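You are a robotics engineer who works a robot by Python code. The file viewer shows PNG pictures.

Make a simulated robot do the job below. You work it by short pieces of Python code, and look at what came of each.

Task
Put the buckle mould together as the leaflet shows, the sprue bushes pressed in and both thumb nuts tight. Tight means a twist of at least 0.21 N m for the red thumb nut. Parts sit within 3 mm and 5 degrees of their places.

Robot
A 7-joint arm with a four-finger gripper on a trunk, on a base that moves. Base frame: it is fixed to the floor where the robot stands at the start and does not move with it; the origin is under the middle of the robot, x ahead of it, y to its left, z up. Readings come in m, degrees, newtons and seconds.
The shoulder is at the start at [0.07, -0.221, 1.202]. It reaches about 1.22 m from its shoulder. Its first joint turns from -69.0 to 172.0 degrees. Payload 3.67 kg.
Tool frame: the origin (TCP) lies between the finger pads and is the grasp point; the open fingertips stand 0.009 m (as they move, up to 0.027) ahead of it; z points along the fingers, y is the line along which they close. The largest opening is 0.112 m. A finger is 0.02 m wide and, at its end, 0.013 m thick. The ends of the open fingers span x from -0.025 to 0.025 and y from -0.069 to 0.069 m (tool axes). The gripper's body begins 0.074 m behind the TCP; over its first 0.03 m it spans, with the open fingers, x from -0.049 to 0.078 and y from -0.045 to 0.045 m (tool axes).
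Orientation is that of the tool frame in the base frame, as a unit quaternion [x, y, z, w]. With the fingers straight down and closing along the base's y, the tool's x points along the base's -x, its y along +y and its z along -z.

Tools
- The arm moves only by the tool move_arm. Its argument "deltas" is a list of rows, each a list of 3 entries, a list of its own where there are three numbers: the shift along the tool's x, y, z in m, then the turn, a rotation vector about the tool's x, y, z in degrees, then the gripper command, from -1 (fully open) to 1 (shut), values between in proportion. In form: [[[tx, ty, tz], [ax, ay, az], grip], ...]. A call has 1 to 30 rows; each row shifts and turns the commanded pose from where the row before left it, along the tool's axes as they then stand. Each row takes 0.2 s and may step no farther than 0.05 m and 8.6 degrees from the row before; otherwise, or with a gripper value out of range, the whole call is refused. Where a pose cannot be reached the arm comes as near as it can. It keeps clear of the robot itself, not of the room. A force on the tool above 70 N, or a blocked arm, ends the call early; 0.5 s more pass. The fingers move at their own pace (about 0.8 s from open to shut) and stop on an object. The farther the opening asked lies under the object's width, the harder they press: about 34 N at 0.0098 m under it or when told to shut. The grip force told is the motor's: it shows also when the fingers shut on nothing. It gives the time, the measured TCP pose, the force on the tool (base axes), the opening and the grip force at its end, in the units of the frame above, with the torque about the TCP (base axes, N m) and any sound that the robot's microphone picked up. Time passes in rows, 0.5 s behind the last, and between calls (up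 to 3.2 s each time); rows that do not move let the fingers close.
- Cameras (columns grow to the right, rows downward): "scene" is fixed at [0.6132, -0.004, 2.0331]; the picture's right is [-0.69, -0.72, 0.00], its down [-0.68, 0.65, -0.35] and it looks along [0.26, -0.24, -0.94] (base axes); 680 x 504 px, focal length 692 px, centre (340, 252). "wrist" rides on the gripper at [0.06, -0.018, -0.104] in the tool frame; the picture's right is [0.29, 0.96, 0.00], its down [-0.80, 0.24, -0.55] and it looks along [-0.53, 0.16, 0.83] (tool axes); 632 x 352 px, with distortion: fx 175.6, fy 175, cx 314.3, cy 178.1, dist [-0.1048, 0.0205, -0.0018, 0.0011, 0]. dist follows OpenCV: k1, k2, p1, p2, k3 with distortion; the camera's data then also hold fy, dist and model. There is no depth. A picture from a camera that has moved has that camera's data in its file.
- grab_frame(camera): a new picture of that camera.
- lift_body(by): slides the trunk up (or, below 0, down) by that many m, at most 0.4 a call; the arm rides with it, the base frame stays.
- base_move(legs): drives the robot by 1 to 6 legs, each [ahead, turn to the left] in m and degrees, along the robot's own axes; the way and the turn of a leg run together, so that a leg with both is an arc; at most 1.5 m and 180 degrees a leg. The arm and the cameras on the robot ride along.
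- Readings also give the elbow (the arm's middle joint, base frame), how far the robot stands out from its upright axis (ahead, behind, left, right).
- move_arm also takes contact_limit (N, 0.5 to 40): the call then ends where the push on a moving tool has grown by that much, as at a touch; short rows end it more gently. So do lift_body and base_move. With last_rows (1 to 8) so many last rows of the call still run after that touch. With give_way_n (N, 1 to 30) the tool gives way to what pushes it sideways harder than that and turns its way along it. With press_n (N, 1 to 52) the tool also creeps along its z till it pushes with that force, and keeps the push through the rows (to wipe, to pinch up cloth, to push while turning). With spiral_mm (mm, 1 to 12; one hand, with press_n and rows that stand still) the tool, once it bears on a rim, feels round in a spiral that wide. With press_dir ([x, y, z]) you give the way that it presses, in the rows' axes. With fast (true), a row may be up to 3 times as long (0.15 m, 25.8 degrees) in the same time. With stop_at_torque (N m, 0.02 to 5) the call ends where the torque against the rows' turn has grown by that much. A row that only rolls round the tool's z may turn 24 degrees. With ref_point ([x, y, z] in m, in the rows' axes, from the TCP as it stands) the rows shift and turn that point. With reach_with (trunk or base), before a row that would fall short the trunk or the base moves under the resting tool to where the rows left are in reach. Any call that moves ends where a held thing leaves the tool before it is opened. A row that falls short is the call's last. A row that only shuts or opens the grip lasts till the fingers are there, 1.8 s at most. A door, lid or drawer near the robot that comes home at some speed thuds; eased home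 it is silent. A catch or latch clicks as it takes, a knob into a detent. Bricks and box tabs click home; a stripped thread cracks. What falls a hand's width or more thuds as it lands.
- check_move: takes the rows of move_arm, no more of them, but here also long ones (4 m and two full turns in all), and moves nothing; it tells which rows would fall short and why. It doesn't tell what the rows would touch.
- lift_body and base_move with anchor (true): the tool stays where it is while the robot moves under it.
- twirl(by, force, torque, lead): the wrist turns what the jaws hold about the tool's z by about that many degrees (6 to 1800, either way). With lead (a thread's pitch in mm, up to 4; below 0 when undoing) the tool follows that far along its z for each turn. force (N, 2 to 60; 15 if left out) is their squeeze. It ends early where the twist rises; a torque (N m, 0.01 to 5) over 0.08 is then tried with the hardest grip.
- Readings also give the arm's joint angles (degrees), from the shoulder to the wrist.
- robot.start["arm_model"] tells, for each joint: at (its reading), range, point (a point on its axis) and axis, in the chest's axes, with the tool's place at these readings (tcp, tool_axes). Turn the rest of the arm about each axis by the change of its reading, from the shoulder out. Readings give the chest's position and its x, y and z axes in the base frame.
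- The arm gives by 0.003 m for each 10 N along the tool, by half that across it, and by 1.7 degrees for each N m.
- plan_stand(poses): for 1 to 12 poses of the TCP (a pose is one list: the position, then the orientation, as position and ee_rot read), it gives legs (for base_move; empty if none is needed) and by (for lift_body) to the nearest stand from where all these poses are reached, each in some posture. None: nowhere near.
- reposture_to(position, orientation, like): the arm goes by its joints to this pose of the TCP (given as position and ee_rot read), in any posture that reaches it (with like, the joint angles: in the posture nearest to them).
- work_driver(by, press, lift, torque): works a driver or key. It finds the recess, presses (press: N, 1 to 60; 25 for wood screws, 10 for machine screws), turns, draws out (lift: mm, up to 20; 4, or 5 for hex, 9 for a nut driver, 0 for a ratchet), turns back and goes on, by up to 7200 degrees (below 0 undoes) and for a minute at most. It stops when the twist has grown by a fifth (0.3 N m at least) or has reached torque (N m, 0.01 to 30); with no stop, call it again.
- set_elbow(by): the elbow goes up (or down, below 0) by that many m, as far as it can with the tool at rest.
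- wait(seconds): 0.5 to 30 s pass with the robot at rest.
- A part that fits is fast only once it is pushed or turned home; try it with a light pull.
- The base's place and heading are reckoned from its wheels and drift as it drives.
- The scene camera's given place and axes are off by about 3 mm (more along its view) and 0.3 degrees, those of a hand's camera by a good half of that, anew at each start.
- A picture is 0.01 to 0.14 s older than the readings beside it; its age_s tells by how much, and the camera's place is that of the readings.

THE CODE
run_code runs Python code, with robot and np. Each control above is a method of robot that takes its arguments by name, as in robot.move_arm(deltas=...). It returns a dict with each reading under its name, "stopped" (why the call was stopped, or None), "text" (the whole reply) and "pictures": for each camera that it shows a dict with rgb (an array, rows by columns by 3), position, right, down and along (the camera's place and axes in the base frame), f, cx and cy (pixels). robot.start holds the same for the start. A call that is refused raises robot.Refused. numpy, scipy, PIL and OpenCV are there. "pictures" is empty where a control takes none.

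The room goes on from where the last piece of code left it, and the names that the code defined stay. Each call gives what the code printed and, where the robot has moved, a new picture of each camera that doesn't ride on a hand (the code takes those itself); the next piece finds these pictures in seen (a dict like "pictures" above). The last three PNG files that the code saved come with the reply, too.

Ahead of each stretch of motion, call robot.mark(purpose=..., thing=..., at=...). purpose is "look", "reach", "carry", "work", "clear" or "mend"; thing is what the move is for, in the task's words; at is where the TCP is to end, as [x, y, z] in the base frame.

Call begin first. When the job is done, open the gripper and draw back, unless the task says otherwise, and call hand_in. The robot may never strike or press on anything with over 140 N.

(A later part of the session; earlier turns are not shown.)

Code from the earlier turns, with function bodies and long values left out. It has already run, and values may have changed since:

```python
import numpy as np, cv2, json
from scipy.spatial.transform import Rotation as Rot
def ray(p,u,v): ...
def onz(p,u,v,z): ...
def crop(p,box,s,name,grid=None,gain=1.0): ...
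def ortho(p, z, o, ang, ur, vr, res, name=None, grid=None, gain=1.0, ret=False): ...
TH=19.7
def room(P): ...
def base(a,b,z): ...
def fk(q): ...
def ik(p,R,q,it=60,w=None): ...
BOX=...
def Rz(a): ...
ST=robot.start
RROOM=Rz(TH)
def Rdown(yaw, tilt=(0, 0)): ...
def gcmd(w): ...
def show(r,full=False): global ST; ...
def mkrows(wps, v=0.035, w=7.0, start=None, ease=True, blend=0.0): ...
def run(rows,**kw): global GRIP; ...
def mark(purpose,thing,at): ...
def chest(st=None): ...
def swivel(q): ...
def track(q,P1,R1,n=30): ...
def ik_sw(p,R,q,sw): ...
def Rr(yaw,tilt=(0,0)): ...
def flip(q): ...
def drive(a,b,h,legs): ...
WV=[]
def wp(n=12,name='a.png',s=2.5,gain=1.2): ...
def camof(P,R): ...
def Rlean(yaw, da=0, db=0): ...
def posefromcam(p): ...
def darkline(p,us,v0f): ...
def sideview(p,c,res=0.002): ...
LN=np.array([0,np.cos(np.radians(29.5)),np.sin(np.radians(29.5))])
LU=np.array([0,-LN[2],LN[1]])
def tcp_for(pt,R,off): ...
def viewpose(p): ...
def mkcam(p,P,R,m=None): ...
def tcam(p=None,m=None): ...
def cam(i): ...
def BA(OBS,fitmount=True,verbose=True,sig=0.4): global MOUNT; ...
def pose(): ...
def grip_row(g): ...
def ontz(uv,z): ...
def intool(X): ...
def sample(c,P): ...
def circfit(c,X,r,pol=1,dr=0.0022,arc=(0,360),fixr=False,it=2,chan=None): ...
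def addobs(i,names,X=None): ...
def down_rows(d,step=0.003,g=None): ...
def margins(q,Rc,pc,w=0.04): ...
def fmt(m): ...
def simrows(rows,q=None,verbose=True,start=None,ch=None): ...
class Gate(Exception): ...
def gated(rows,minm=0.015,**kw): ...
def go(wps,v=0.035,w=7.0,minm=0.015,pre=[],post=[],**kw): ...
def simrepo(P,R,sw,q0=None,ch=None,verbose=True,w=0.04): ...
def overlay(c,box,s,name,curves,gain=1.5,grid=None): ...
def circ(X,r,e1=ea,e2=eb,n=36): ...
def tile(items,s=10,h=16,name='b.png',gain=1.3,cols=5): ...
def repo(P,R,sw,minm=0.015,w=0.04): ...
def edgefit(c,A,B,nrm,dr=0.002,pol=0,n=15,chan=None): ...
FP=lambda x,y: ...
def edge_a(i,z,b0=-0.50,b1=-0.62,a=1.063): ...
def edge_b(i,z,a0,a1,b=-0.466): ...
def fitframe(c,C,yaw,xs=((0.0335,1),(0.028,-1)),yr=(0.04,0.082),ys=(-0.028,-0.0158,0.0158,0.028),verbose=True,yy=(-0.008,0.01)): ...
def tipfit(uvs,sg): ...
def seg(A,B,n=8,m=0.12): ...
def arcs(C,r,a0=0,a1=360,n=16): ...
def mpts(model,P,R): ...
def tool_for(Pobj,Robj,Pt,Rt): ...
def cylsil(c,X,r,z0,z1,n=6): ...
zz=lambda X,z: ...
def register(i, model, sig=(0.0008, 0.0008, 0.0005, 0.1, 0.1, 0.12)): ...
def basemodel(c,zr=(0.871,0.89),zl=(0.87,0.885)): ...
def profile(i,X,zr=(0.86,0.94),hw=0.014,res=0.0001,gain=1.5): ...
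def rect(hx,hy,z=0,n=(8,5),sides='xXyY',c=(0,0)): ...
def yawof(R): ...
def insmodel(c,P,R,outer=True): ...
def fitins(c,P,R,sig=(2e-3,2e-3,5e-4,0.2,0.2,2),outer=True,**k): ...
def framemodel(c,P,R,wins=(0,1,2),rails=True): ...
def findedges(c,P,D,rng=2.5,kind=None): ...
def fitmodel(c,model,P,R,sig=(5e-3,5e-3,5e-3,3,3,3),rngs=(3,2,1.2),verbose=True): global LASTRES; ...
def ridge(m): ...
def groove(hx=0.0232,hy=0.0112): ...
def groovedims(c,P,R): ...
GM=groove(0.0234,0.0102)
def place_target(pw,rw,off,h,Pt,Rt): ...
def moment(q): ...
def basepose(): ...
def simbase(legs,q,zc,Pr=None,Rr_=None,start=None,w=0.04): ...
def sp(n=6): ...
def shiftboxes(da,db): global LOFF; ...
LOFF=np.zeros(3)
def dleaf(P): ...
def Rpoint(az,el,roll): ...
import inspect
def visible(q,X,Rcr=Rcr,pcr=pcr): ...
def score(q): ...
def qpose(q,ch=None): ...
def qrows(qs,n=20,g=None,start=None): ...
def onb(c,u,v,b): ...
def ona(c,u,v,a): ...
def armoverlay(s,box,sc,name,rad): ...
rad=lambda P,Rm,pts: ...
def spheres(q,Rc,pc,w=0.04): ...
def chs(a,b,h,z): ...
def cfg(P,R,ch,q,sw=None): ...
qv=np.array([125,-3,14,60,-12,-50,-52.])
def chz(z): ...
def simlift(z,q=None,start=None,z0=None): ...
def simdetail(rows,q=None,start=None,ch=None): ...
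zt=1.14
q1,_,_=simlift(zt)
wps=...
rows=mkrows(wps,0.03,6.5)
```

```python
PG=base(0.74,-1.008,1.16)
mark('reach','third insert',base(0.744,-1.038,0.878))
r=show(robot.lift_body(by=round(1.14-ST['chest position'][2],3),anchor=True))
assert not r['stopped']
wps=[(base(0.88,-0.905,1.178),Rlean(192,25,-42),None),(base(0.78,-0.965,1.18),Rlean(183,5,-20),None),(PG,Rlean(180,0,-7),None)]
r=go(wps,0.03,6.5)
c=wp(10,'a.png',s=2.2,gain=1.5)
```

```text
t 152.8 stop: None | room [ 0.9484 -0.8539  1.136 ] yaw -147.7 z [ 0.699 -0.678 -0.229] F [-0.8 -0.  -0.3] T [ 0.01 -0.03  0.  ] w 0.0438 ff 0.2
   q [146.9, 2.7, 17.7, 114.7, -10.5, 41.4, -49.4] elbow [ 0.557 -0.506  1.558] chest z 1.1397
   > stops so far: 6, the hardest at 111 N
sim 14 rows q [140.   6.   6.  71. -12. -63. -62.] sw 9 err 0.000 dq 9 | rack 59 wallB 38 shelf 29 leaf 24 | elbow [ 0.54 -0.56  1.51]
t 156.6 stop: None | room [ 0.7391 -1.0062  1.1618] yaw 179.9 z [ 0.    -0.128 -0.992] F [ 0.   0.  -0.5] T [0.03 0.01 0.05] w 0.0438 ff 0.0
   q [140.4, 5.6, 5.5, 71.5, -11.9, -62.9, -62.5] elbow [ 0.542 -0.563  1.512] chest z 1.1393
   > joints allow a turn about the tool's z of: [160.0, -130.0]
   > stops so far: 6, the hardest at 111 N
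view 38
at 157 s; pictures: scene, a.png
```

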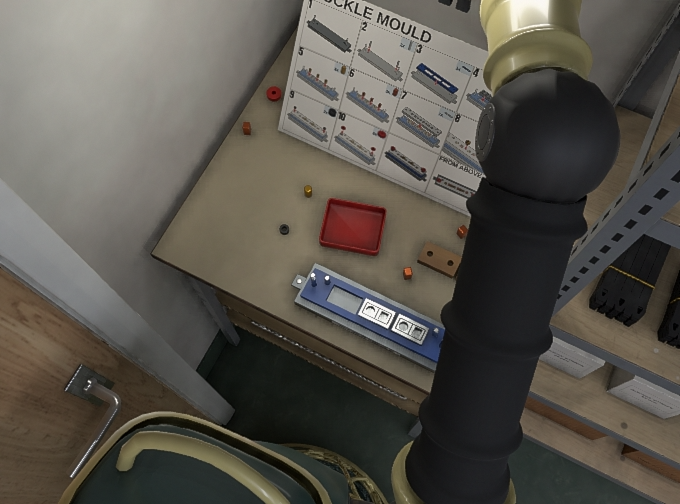

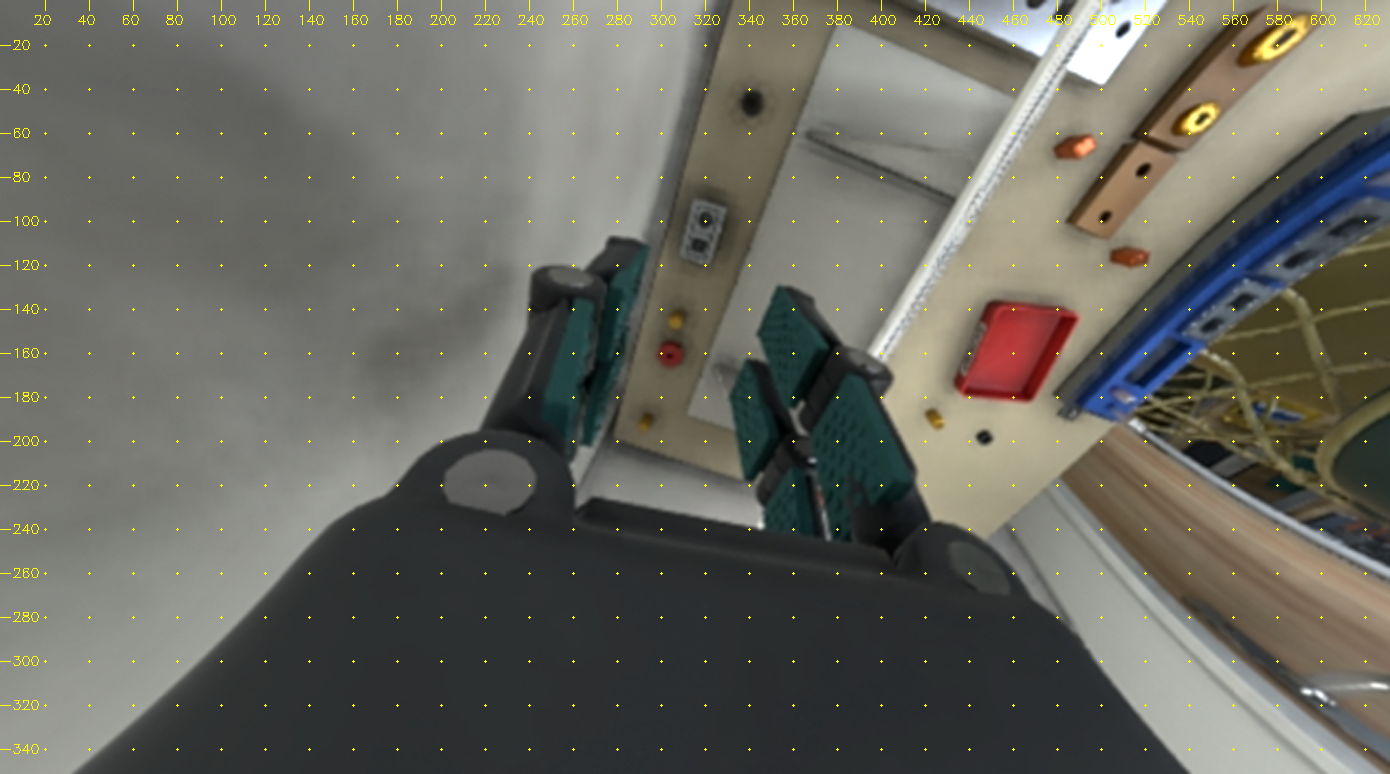

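```python
c=cam(38); print(room(c['position']))
crop(c,(250,130,350,240),10,'a.png',10,1.8)
ortho(c,0.86,base(0,0,0),TH,(0.56,1.10),(-1.12,-0.94),0.0004,'b.png',0.02,1.9)
for n,uv,z in [('spacer',(341,46.5),0.855),('ins',(319,104.5),0.87),('brassA',(307,145),0.86),('nut',(304,160.5),0.858),('brassB',(293.5,191.5),0.86)]: print(n,room(onz(c,*uv,z)).round(4))
```

```text
[ 0.6835 -1.0104  1.2642]
spacer [ 0.6372 -1.0234  0.855 ]
ins [ 0.7522 -1.0304  0.87  ]
brassA [ 0.854  -1.0306  0.86  ]
nut [ 0.8988 -1.0267  0.858 ]
brassB [ 1.006 -1.03   0.86 ]
at 157 s; pictures: a.png, b.png
```

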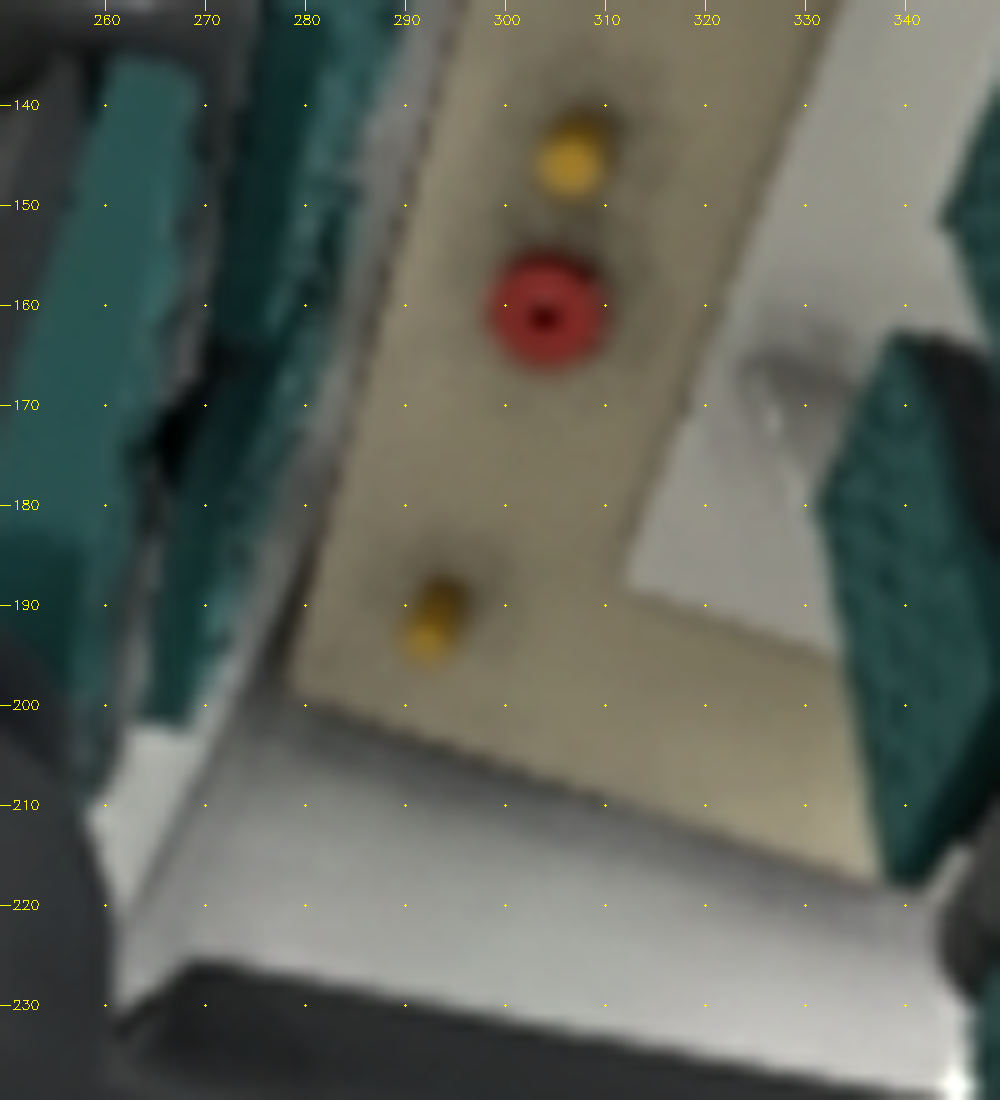

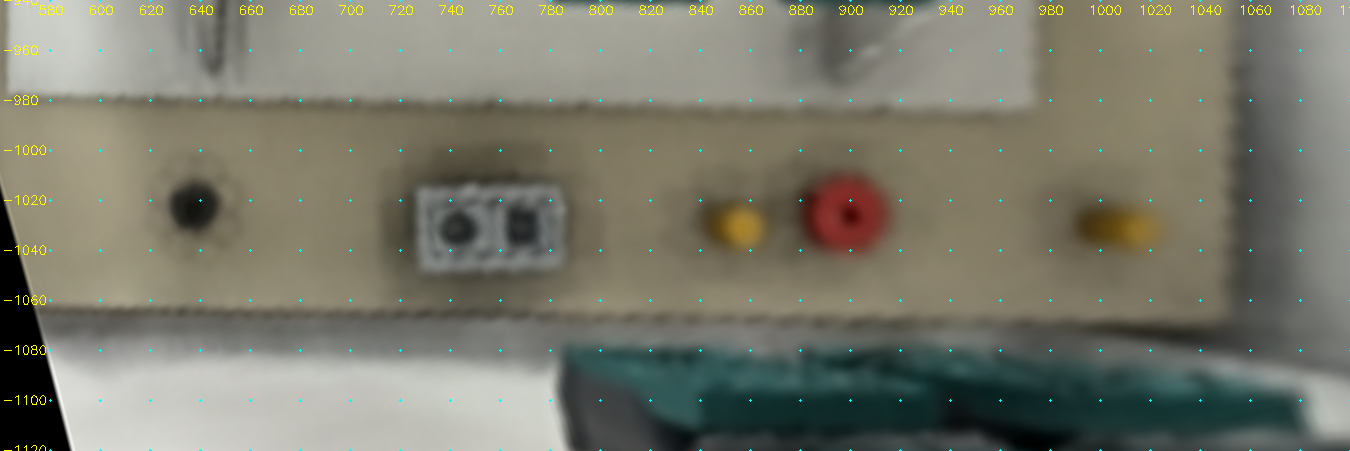

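```python
L=[(38,261.8,220),(38,266,211),(38,270,202.5),(37,240,97.5),(37,283,69),(37,130,183),(35,20,154),(35,100,136),(33,60,300),(33,110,250)]
for i,u,v in L:
    c=cam(i); o=room(c['position']); d=room(ray(c,u,v)); print(i,'az %.2f'%np.degrees(np.arctan2(d[1],d[0])),[ (o+d*(a-o[0])/d[0]).round(3).tolist() for a in(1.07,1.085)])
c=cam(38)
for uv in [(278.5,198.5),(296,130),(333,0),(340,219)]: print(uv,room(onz(c,*uv,0.848)).round(4))
# leaflet top edge in view 38
for uv in [(397,156),(440,80),(485,3)]: print(uv,room(onz(c,*uv,1.1146)).round(4))
crop(c,(380,0,520,180),6,'a.png',10,1.1)
```

```text
38 az -11.32 [[1.07, -1.088, 0.942], [1.085, -1.091, 0.93]]
38 az -11.46 [[1.07, -1.089, 0.906], [1.085, -1.092, 0.892]]
38 az -11.61 [[1.07, -1.09, 0.867], [1.085, -1.093, 0.852]]
37 az -48.09 [[1.07, -1.077, 1.189], [1.085, -1.094, 1.193]]
37 az -47.84 [[1.07, -1.075, 1.099], [1.085, -1.092, 1.097]]
37 az -48.22 [[1.07, -1.078, 1.479], [1.085, -1.095, 1.502]]
35 az -47.95 [[1.07, -1.082, 1.079], [1.085, -1.099, 1.068]]
35 az -47.66 [[1.07, -1.08, 1.004], [1.085, -1.096, 0.988]]
33 az -37.52 [[1.07, -1.063, 1.151], [1.085, -1.075, 1.147]]
33 az -38.60 [[1.07, -1.076, 1.067], [1.085, -1.088, 1.06]]
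(278.5, 198.5) [ 1.0609 -1.0697  0.848 ]
(296, 130) [ 0.8303 -1.0675  0.848 ]
(333, 0) [ 0.5705 -1.0631  0.848 ]
(340, 219) [ 1.0666 -0.8618  0.848 ]
(397, 156) [ 0.7289 -0.938   1.1146]
(440, 80) [ 0.6633 -0.9387  1.1146]
(485, 3) [ 0.618  -0.9386  1.1146]
at 157 s; pictures: a.png
```

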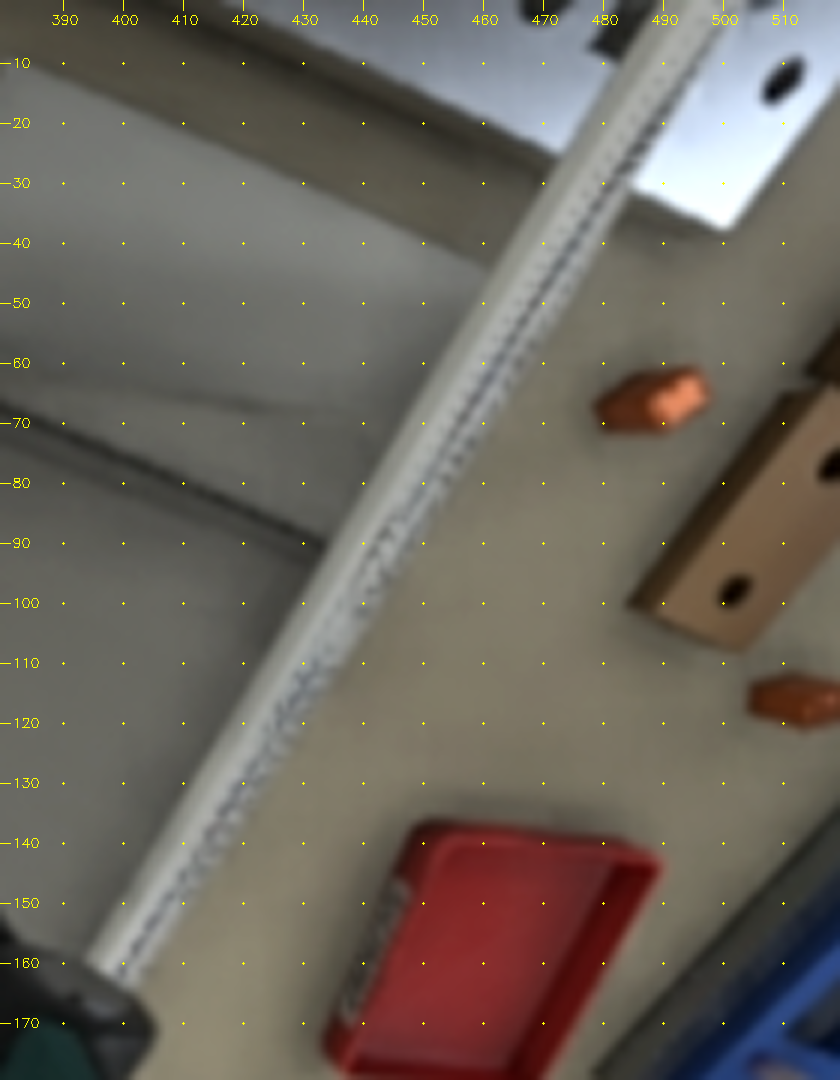

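```python
BOX['wallB']=(-2,2,-2,-1.086,0,3); BOX['wallL']=(1.082,2,-2,2,0,3); LOFF=np.array([-0.003,0.005,0.]); BOX['shelf']=(0.45,1.08,-1.2,-0.682,1.600,2.4)
a,b,h0=basepose(); qv=np.array(ST['joint angles'])
objs=dict(ins=(0.752,-1.030),bA=(0.85,-1.031),bB=(1.0,-1.031),nut=(0.897,-1.027))
for h in(-68,-55,-48,-40):
    print('heading',h)
    for zt in(1.3,1.39):
        s=''
        for n,(x,y) in objs.items():
            q,e,m=cfg(base(x,y,0.878),Rlean(180),chs(a,b,h,zt),qv,0); s+=' | %s e%.0f %s'%(n,e*1e3,fmt({k:v for k,v in m.items() if k not in('wallB','wallL')}))
        print('  z',zt,s, 'mom',moment(q).round(1))
    for zt in(1.08,1.13):
        q,e,m=cfg(base(0.76,-0.98,1.175),Rlean(180,0,-12),chs(a,b,h,zt),qv,0); s='  z %.2f top %s'%(zt,fmt(m))
        for n,x,z,yw in(('winL hover',0.715,0.97,0),('winL',0.715,0.895,0),('mid',0.665,0.91,180)):
            q2,e,m=cfg(base(x,-0.535,z),Rlean(yw),chs(a,b,h,zt),np.array([150,0,0,130,0,-25,-60. if yw else 100]),0); s+=' | %s e%.0f q%s %s'%(n,e*1e3,q2[[0,1,3]].round(),fmt(m))
        print(s)
```

```text
heading -68
  z 1.3  | ins e0 leaf 9 | bA e0 leaf 3 | bB e9 leaf -44 | nut e0 leaf -3 mom [ 6.4 -1.6]
  z 1.39  | ins e0 leaf 12 | bA e0 leaf 4 | bB e27 leaf -17 | nut e0 leaf -3 mom [ 6.4 -1.6]
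  z 1.08 top leaf 31 | winL hover e0 q[169.  -3. 137.]  | winL e0 q[160.  -6. 139.]  | mid e0 q[163.  -3. 142.] 
  z 1.13 top shelf 36 leaf 31 | winL hover e0 q[163.  -5. 138.]  | winL e0 q[154.  -8. 139.]  | mid e0 q[156.  -5. 143.] 
heading -55
  z 1.3  | ins e0 leaf 16 | bA e0 leaf 13 | bB e0 leaf -1 | nut e0 leaf 7 mom [ 6.2 -2.9]
  z 1.39  | ins e0 leaf 19 | bA e0 leaf 15 | bB e0 leaf -2 | nut e0 leaf 10 mom [ 6.2 -2.9]
  z 1.08 top shelf 46 leaf 31 | winL hover e25 q[170.   0. 144.]  | winL e18 q[162.  -1. 144.]  | mid e61 q[167.   1. 144.] 
  z 1.13 top shelf 17 leaf 31 | winL hover e12 q[166.  -1. 144.]  | winL e20 q[155.  -2. 144.]  | mid e68 q[159.   1. 144.] 
heading -48
  z 1.3  | ins e0 leaf 19 | bA e0 leaf 16 | bB e0 leaf 6 | nut e0 leaf 11 mom [ 5.9 -3.6]
  z 1.39  | ins e0 shelf 50 leaf 23 | bA e0 leaf 19 | bB e0 leaf 7 | nut e0 leaf 14 mom [ 6.  -3.7]
  z 1.08 top shelf 39 leaf 31 | winL hover e30 q[170. -23. 144.]  | winL e62 q[164.   1. 144.]  | mid e102 q[170.   3. 144.] 
  z 1.13 top shelf 9 leaf 31 | winL hover e55 q[168.   1. 144.]  | winL e65 q[156.   2. 144.]  | mid e111 q[161.   4. 144.] 
heading -40
  z 1.3  | ins e0 shelf 52 leaf 22 | bA e0 leaf 19 | bB e0 leaf 11 | nut e0 leaf 15 mom [ 5.5 -4.4]
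  z 1.39  | ins e0 shelf 36 leaf 25 | bA e0 shelf 58 leaf 23 | bB e0 leaf 13 | nut e0 leaf 18 mom [ 5.6 -4.5]
  z 1.08 top shelf 32 leaf 31 | winL hover e76 q[170. -21. 144.]  | winL e109 q[167.   4. 144.]  | mid e142 q[170.  -2. 144.] 
  z 1.13 top shelf 3 leaf 31 | winL hover e96 q[170.   1. 144.]  | winL e113 q[159.   6. 144.]  | mid e156 q[165.   7. 144.]
at 157 s; pictures: none, as the robot has not moved
```

```python
PH=base(0.751,-1.021,0.94)
rows=mkrows([(base(0.744,-1.017,1.11),Rlean(180,0,-2),None),(PH,Rlean(180,0,0),None)],0.03,6.5)
q2,_,_=simrows(rows)
for legs in([[0.065,23]],[[0.07,28]]):
    qn,(a,b,h)=simbase(legs,q2,1.14,room(PH),Rr(180))
    q,e,m=cfg(base(0.752,-1.030,0.878),Rlean(180),chs(a,b,h,1.14),qn); print('  bottom',q.round(),fmt(m),moment(q))
r=gated(rows)
c=wp(10,'a.png',s=2.2,gain=1.6)
```

```text
sim 9 rows q [124.   6.   7.  69. -11. -56. -63.] sw 9 err 0.000 dq 3 | rack 59 wallB 16 shelf 50 leaf 28 | elbow [ 0.57 -0.65  1.4 ]
base -> [  0.666  -0.115 -45.   ] q [144.  26. -17.  96. -15. -43. -63.] sw 10 err 0.000 min [125.   7. -17.  71. -15. -55. -63.] max [144.  26.   6.  96. -11. -43. -63.] wallB 16 shelf 41 leaf 38 tool [ 0.751 -1.021  0.94 ]
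  bottom [138.  28. -15.  94. -15. -39. -63.] wallB 7 leaf 18 [ 4.5066 -4.6944]
base -> [  0.671  -0.117 -40.   ] q [148.  30. -23.  98. -16. -41. -64.] sw 11 err 0.000 min [125.   8. -23.  71. -16. -55. -64.] max [148.  30.   6.  98. -11. -41. -63.] wallB 16 shelf 33 leaf 38 tool [ 0.751 -1.021  0.94 ]
  bottom [142.  32. -21.  97. -16. -37. -64.] wallB 7 leaf 20 [ 4.1163 -5.0748]
sim 9 rows q [124.   6.   7.  69. -11. -56. -63.] sw 9 err 0.000 dq 3 | rack 59 wallB 16 shelf 50 leaf 28 | elbow [ 0.57 -0.65  1.4 ]
t 158.9 stop: None | room [ 0.7502 -1.0204  0.94  ] yaw 179.9 z [-0.001  0.004 -1.   ] F [-0.1  0.1 -0.7] T [-0.03 -0.01  0.04] w 0.0438 ff 0.1
   q [124.5, 6.7, 6.7, 69.5, -11.4, -55.9, -62.9] elbow [ 0.569 -0.646  1.403] chest z 1.1393
   > joints allow a turn about the tool's z of: [270.0, -130.0]
   > stops so far: 6, the hardest at 111 N
view 39
at 159 s; pictures: scene, a.png
```

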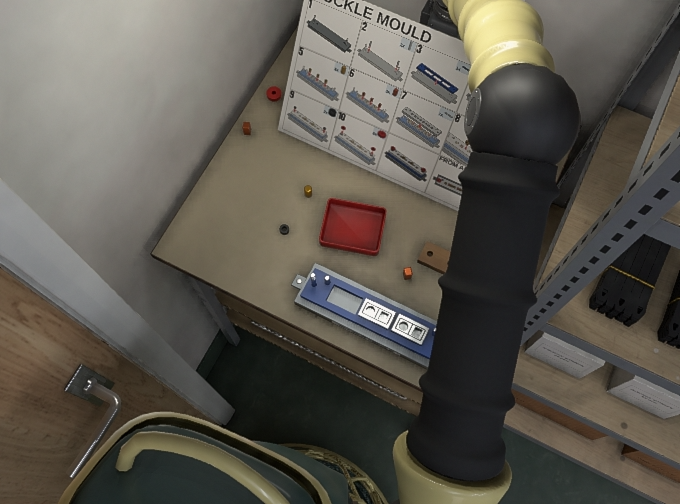

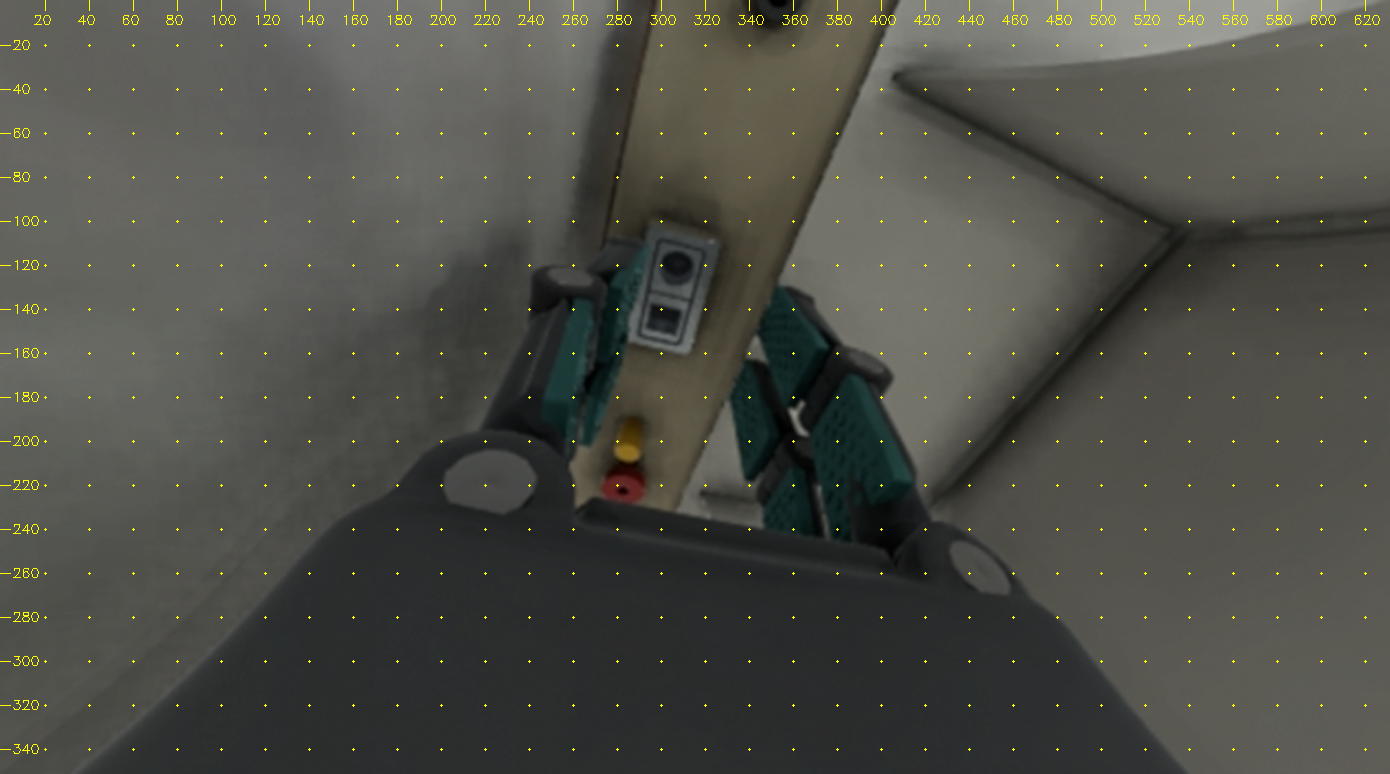

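```python
legs=[[0.05,0],[0.0,23]]
qn,(a,b,h)=simbase(legs,np.array(ST['joint angles']),1.14,room(pose()[0]),Rr(180))
q,e,m=cfg(base(0.752,-1.030,0.878),Rlean(180),chs(a,b,h,1.14),qn); print('  bottom',q.round(),fmt(m),moment(q))
r=show(robot.base_move(legs=legs,anchor=True)); print(basepose(),ST['chest axes'])
c=wp(10,'a.png',s=2.2,gain=1.6)
```

```text
base -> [  0.649  -0.107 -45.   ] q [142.  26. -15.  94. -15. -43. -62.] sw 10 err 0.000 min [124.   7. -15.  70. -15. -56. -63.] max [142.  26.   7.  94. -11. -43. -62.] wallB 17 shelf 47 leaf 38 tool [ 0.75 -1.02  0.94]
  bottom [136.  28. -14.  92. -15. -40. -63.] wallB 7 leaf 17 [ 4.6126 -4.6469]
t 164.5 stop: None | room [ 0.7501 -1.0201  0.9386] yaw -179.9 z [-0.003  0.007 -1.   ] F [ 1.  -0.1 -0.1] T [-0.03  0.   -0.01] w 0.0438 ff 0.1
   q [142.5, 25.6, -15.9, 94.0, -13.8, -43.5, -63.1] elbow [ 0.6   -0.698  1.486] chest z 1.139
   > stops so far: 6, the hardest at 111 N
(np.float64(0.6432620488839407), np.float64(-0.11061481123988279), -44.7) [[0.9065, -0.4223, -0.0001], [0.4223, 0.9065, 0.0008], [-0.0003, -0.0008, 1.0]]
view 40
at 164 s; pictures: scene, a.png
```

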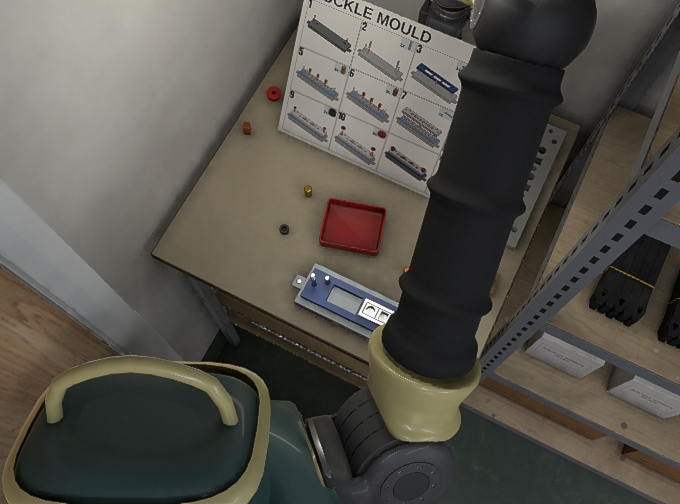

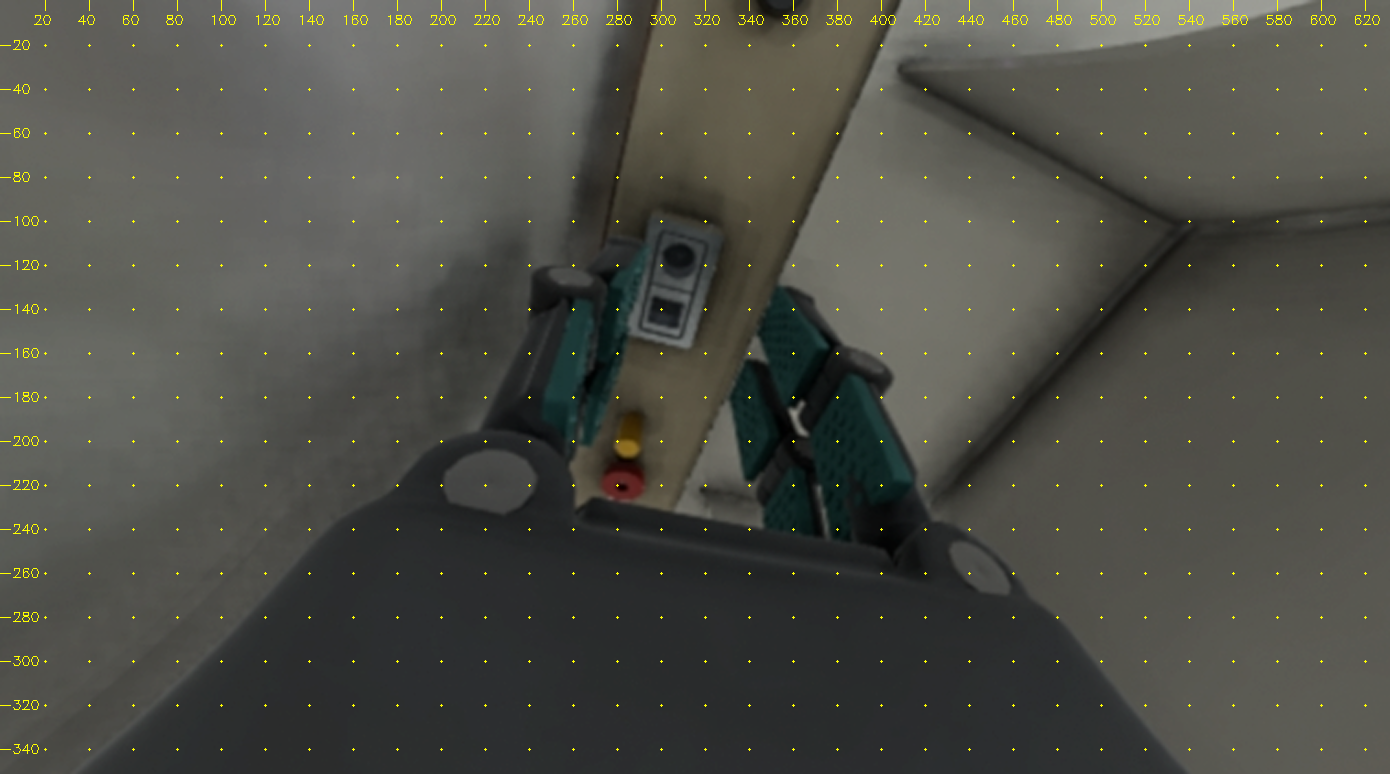

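```python
for i in (24,25,26,27,28,29,30,31,32):
    st=WV[i]['st']; print(i,room(st['position']).round(4),st['gripper_width'],st['finger_force'])
print(len(GM),np.array([m[0] for m in GM]).min(0),np.array([m[0] for m in GM]).max(0))
c=cam(40); X0=onz(c,306,126,0.870); print(room(X0))
pi_,ri_=fitmodel(c,GM,X0,Rdown(180),sig=(3e-3,3e-3,7e-4,0.3,0.3,4),rngs=(4,2.5,1.5))
print(room(pi_),yawof(ri_))
overlay(c,(270,85,345,170),11,'a.png',[(c,mpts(GM,pi_,ri_),(255,0,0)),(c,mpts(rect(0.028,0.016),pi_,ri_),(0,255,0))],gain=2.2)
```

```text
24 [ 0.5436 -0.6241  0.9395] 0.0661 0.1
25 [ 0.5435 -0.6222  0.8908] 0.056 16.8
26 [ 0.6489 -0.5303  0.9315] 0.056 16.9
27 [ 0.8574 -0.5542  0.935 ] 0.0435 0.2
28 [ 0.8569 -0.5569  0.8911] 0.032 17.0
29 [ 0.5874 -0.5336  0.933 ] 0.032 16.7
30 [ 0.5873 -0.535   0.9247] 0.032 17.2
31 [ 0.5855 -0.5335  0.9224] 0.032 17.6
32 [ 0.5846 -0.5347  0.9705] 0.0438 0.0
31 [-0.0234 -0.0102  0.    ] [0.0234 0.0102 0.    ]
[ 0.7468 -1.0291  0.87  ]
fit d mm [ 0.86 -0.03  0.01] deg [ 0.01 -0.01 -1.67] n 24 / 31 med px 0.08
[ 0.746  -1.0292  0.87  ] -178.3339620206988
at 164 s; pictures: a.png
```

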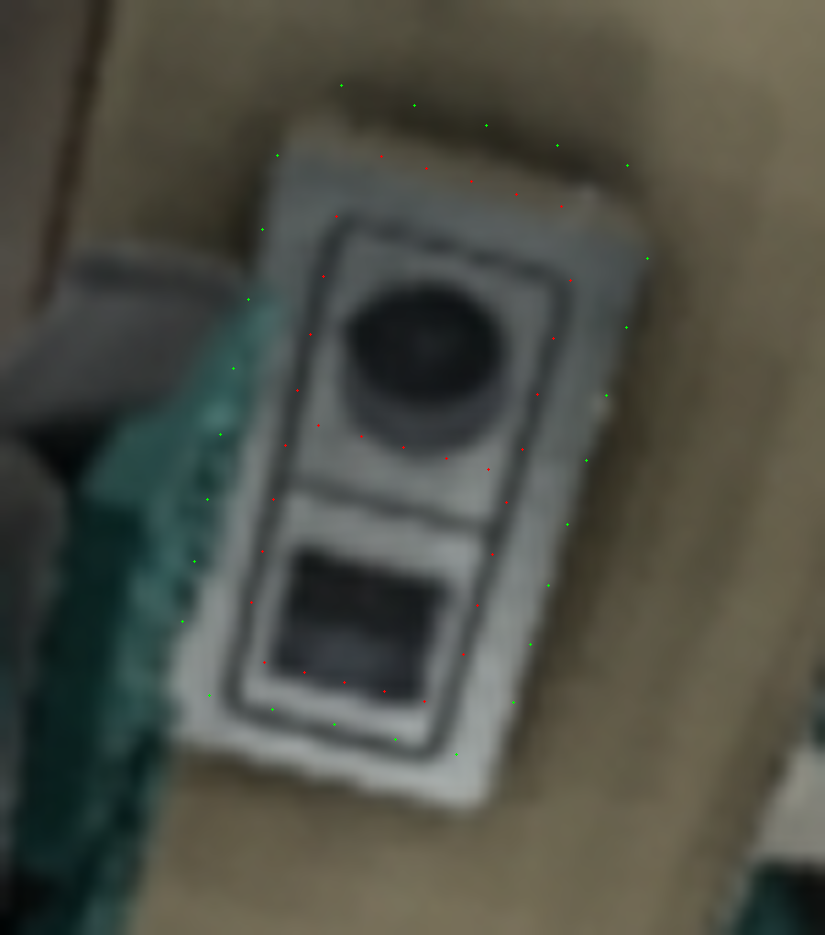

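```python
X0=onz(c,305.2,130.9,0.870)
pi_,ri_=fitmodel(c,GM,X0,Rdown(180),sig=(2e-3,2e-3,7e-4,0.3,0.3,4),rngs=(2.5,1.8,1.2))
print(room(pi_),yawof(ri_))
overlay(c,(270,85,345,170),11,'a.png',[(c,mpts(GM,pi_,ri_),(255,0,0)),(c,mpts(rect(0.028,0.016),pi_,ri_),(0,255,0))],gain=2.2)
```

```text
fit d mm [ 0.21 -0.44  0.02] deg [-0.    0.01 -1.67] n 31 / 31 med px 0.09
[ 0.7516 -1.029   0.87  ] -178.32692036199052
at 164 s; pictures: a.png
```

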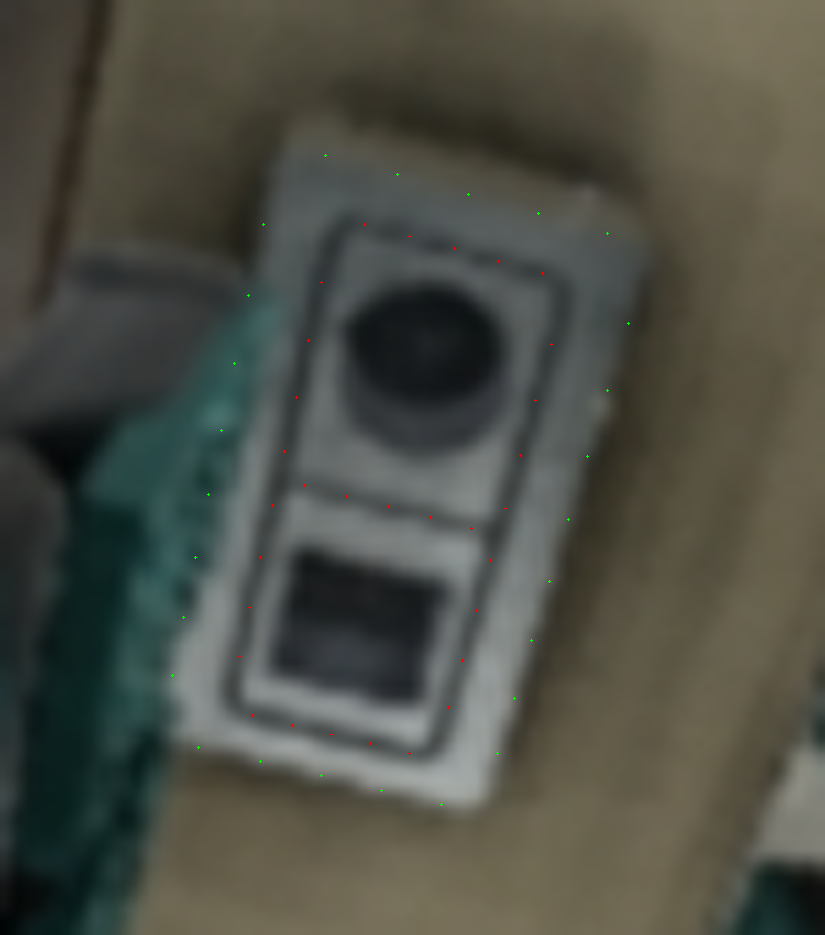

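```python
Rg=Rdown(yawof(ri_)); Pg=zz(pi_,0.891)
mark('reach','third insert',Pg)
r=go([(zz(Pg,0.915),Rg,None),(Pg,Rg,None)],0.012,5,minm=0.004,contact_limit=8)
assert not r['stopped']
r=run([grip_row(gcmd(0.035)),grip_row(gcmd(0.027)),grip_row(gcmd(0.027))])
c=wp(10,'a.png',s=2.2,gain=1.6)
```

```text
sim 6 rows q [138.  27. -14.  93. -14. -40. -64.] sw 9 err 0.000 dq 1 | wallB 6 shelf 50 leaf 24 | elbow [ 0.6  -0.73  1.46]
t 167.0 stop: None | room [ 0.7515 -1.0305  0.892 ] yaw -178.3 z [ 0.002 -0.    -1.   ] F [ 0.5  0.6 -1. ] T [0.   0.   0.04] w 0.0438 ff 0.1
   q [138.2, 27.3, -14.5, 92.6, -14.6, -40.4, -64.4] elbow [ 0.606 -0.725  1.458] chest z 1.139
   > joints allow a turn about the tool's z of: [290.0, -140.0]
   > stops so far: 6, the hardest at 111 N
t 168.2 stop: None | room [ 0.7514 -1.0309  0.8919] yaw -178.3 z [ 0.002  0.002 -1.   ] F [-0.2  1.1 -0.3] T [-0.01 -0.01 -0.02] w 0.0319 ff 16.8
   q [138.1, 27.4, -14.4, 92.6, -14.6, -40.5, -64.4] elbow [ 0.605 -0.725  1.456] chest z 1.139
   > mean force: [-0.12, -0.02, 0.11]
   > joints allow a turn about the tool's z of: [290.0, -140.0]
   > stops so far: 6, the hardest at 111 N
view 41
at 168 s; pictures: scene, a.png
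```

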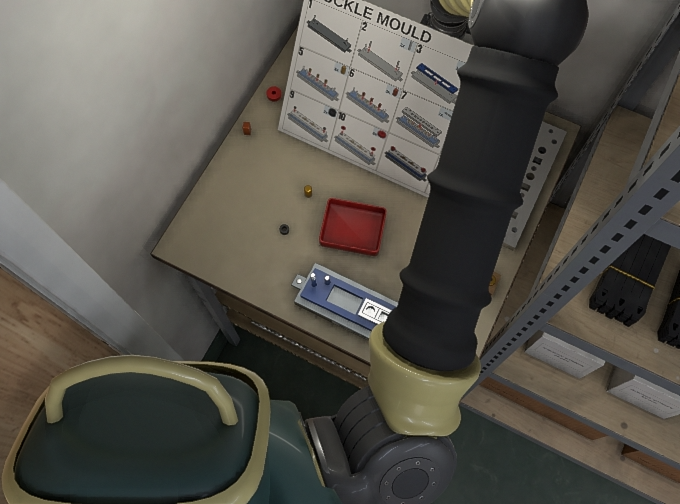

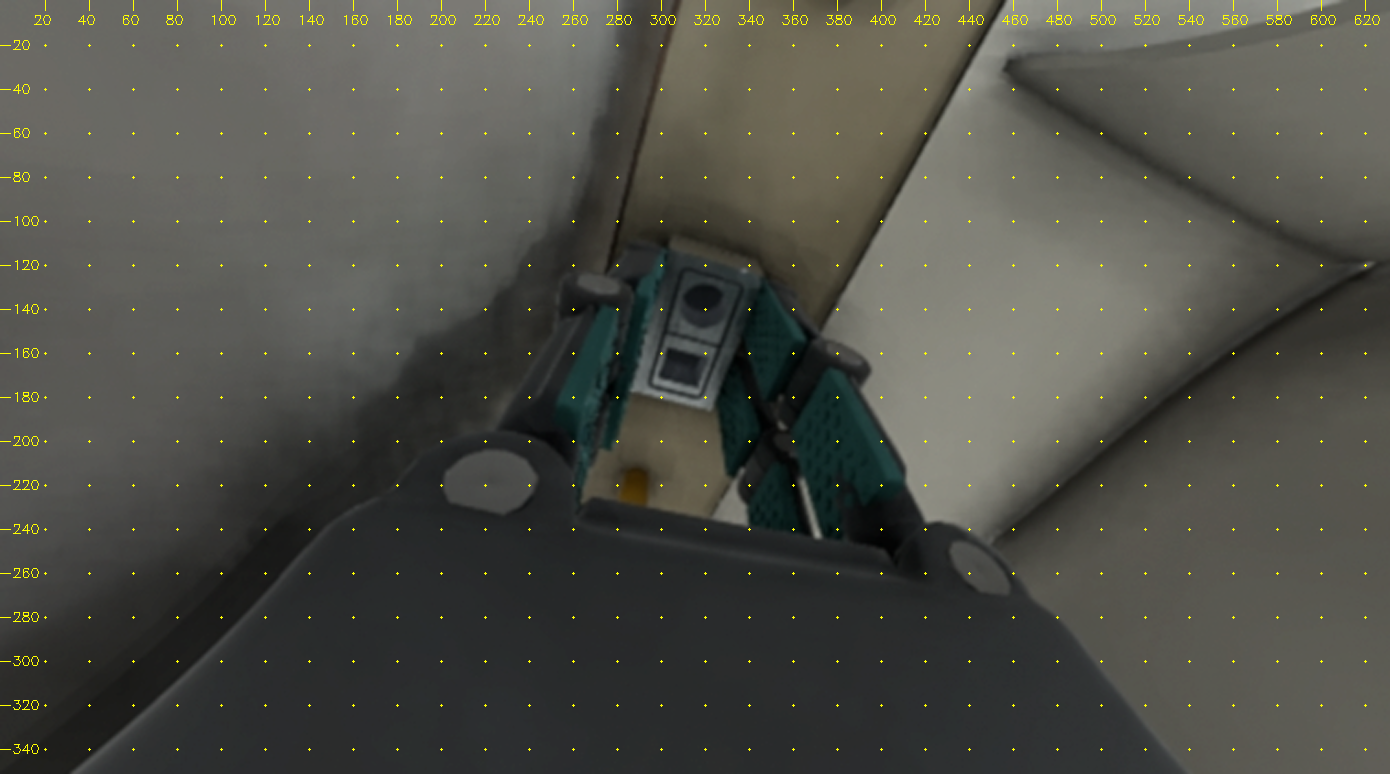

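```python
c=cam(41); P,R=pose(); tc=tcam(WV[41])
X0=R.inv().apply(pi_-P); print(X0)
Pt,Rt=fitmodel(tc,GM,np.array([0,0,0.0215]),Rot.identity(),sig=(2e-3,1e-3,1.5e-3,1,1,2),rngs=(2.5,1.8,1.2)); print(Pt,np.degrees(Rt.as_rotvec()))
overlay(tc,(270,95,360,195),9,'a.png',[(tc,mpts(GM,Pt,Rt),(255,0,0))],gain=2.2)
PH=base(0.751,-1.02,0.94); RH=Rdown(180)
rows=mkrows([(base(0.7514,-1.027,0.905),None,None),(PH,RH,None)],0.02); q1,_,_=simrows(rows)
WL=base(0.712,-0.536,0.935)
for legs in([[-0.10,-20]],[[-0.11,-15]],[[-0.13,-15]]):
    qn,(a,b,h)=simbase(legs,q1,1.139,room(PH),Rr(180)); ch=chs(a,b,h,1.139)
    wps=[(base(0.745,-1.015,1.12),Rlean(180,0,-2),None),(base(0.742,-1.0,1.185),Rlean(180,0,-6),None),(base(0.735,-0.93,1.195),Rlean(178,0,-8),None),(base(0.73,-0.84,1.16),Rlean(165,0,-4),None),(base(0.72,-0.68,1.04),Rdown(90),None),(base(0.714,-0.56,0.965),Rdown(10),None),(WL,Rdown(-1),None)]
    rows=mkrows(wps,0.04,8.4,start=(PH,RH)); q2,_,_=simrows(rows,qn,start=(PH,RH),ch=ch)
```

```text
[0.0003 0.0008 0.0224]
fit d mm [-1.01 -0.07 -0.17] deg [-0.07  0.08  0.24] n 31 / 31 med px 0.02
[-0.001  -0.0001  0.0213] [-0.074   0.0797  0.2365]
sim 4 rows q [143.  26. -16.  94. -14. -43. -63.] sw 9 err 0.000 dq 2 | wallB 7 shelf 45 leaf 29 | elbow [ 0.6  -0.7   1.49]
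base -> [  0.586  -0.029 -64.7  ] q [121.   7.   6.  61. -10. -60. -63.] sw 8 err 0.000 min [121.   7. -14.  61. -14. -60. -63.] max [141.  25.   6.  93. -10. -44. -62.] rack 57 wallB 17 shelf 49 leaf 37 tool [ 0.751 -1.02   0.94 ]
sim 32 rows q [158. -23.   6. 134.  44. -28.  90.] sw -19 err 0.000 dq 9 | rack 53 wallB 18 shelf 32 leaf 29 | elbow [ 0.69 -0.29  1.57]
base -> [  0.576  -0.024 -59.7  ] q [122.  11.   3.  64. -10. -59. -63.] sw 8 err 0.000 min [122.  11. -14.  64. -14. -59. -63.] max [141.  25.   3.  93. -10. -44. -62.] rack 57 wallB 17 shelf 49 leaf 37 tool [ 0.751 -1.02   0.94 ]
sim 32 rows q [157. -23.   0. 135.  49. -29.  86.] sw -21 err 0.000 dq 8 | rack 52 wallB 18 shelf 27 leaf 29 | elbow [ 0.71 -0.28  1.57]
base -> [  0.564  -0.008 -59.7  ] q [120.  11.   3.  59.  -9. -61. -63.] sw 8 err 0.000 min [120.  11. -14.  59. -14. -61. -63.] max [141.  25.   3.  93.  -9. -44. -62.] rack 56 wallB 17 shelf 49 leaf 37 tool [ 0.751 -1.02   0.94 ]
sim 32 rows q [156. -23.  -0. 133.  47. -30.  88.] sw -21 err 0.000 dq 9 | rack 52 wallB 18 shelf 36 leaf 29 | elbow [ 0.7  -0.28  1.56]
at 168 s; pictures: a.png
```

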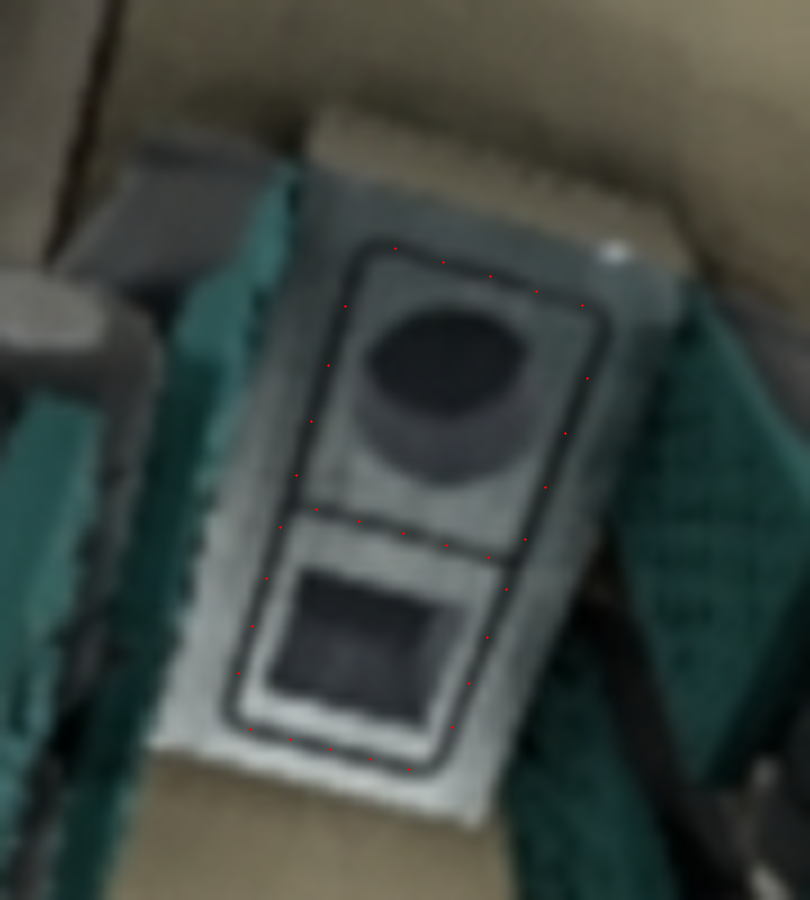

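```python
mark('carry','third insert',base(0.712,-0.536,0.912))
r=go([(base(0.7514,-1.027,0.905),None,None),(PH,RH,None)],0.02,minm=0.004)
legs=[[-0.12,-18]]
qn,(a,b,h)=simbase(legs,np.array(ST['joint angles']),1.139,room(PH),Rr(180))
r=show(robot.base_move(legs=legs,anchor=True)); print(basepose())
wps=[(base(0.745,-1.015,1.12),Rlean(180,0,-2),None),(base(0.742,-1.0,1.185),Rlean(180,0,-6),None),(base(0.735,-0.93,1.195),Rlean(178,0,-8),None),(base(0.73,-0.85,1.17),Rlean(165,0,-4),None)]
rows=mkrows(wps,0.04,8.4); q2,_,_=simrows(rows)
qf,_,_=simrepo(base(0.713,-0.54,0.965),Rdown(-1),0,q0=q2)
c=wp(6,'a.png',s=2.2,gain=1.6)
```

```text
sim 4 rows q [143.  26. -16.  94. -14. -43. -63.] sw 9 err 0.000 dq 2 | wallB 7 shelf 45 leaf 29 | elbow [ 0.6  -0.7   1.49]
t 169.4 stop: None | room [ 0.7517 -1.0205  0.9389] yaw 179.9 z [-0.001 -0.004 -1.   ] F [-0.7 -0.7 -2.6] T [-0.02  0.02  0.06] w 0.0319 ff 16.8
   q [142.6, 25.5, -15.9, 94.2, -14.0, -43.1, -62.7] elbow [ 0.595 -0.7    1.49 ] chest z 1.1389
   > joints allow a turn about the tool's z of: [290.0, -140.0]
   > stops so far: 6, the hardest at 111 N
base -> [  0.573  -0.014 -62.7  ] q [119.   8.   5.  58.  -9. -61. -63.] sw 8 err 0.000 min [119.   8. -14.  58. -14. -61. -63.] max [141.  25.   5.  93.  -9. -44. -62.] rack 56 wallB 17 shelf 49 leaf 37 tool [ 0.751 -1.02   0.94 ]
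t 172.7 stop: None | room [ 0.7587 -1.0225  0.9391] yaw 179.9 z [-0.002 -0.002 -1.   ] F [-0.1  0.3 -2.3] T [-0.03 -0.01 -0.01] w 0.0319 ff 16.9
   q [119.4, 8.7, 4.9, 58.4, -10.0, -61.4, -62.6] elbow [ 0.563 -0.627  1.363] chest z 1.1389
   > stops so far: 6, the hardest at 111 N
(np.float64(0.5797994195812394), np.float64(-0.013752565333709743), -61.900000000000006)
sim 12 rows q [151.   3.   1.  88.  -6. -59. -45.] sw 4 err 0.000 dq 8 | rack 53 wallB 16 shelf 33 leaf 30 | elbow [ 0.52 -0.44  1.58]
repo q [158.  -5.  11. 133.  -0. -25. 131.] sw -0 err 0.000 | 
[[0.74, -0.823, 1.145, 3.56], [0.752, -0.766, 1.098, 2.77], [0.754, -0.704, 1.054, 2.052], [0.746, -0.639, 1.014, 1.325], [0.727, -0.573, 0.98, 0.491]]
view 42
at 173 s; pictures: scene, a.png
```

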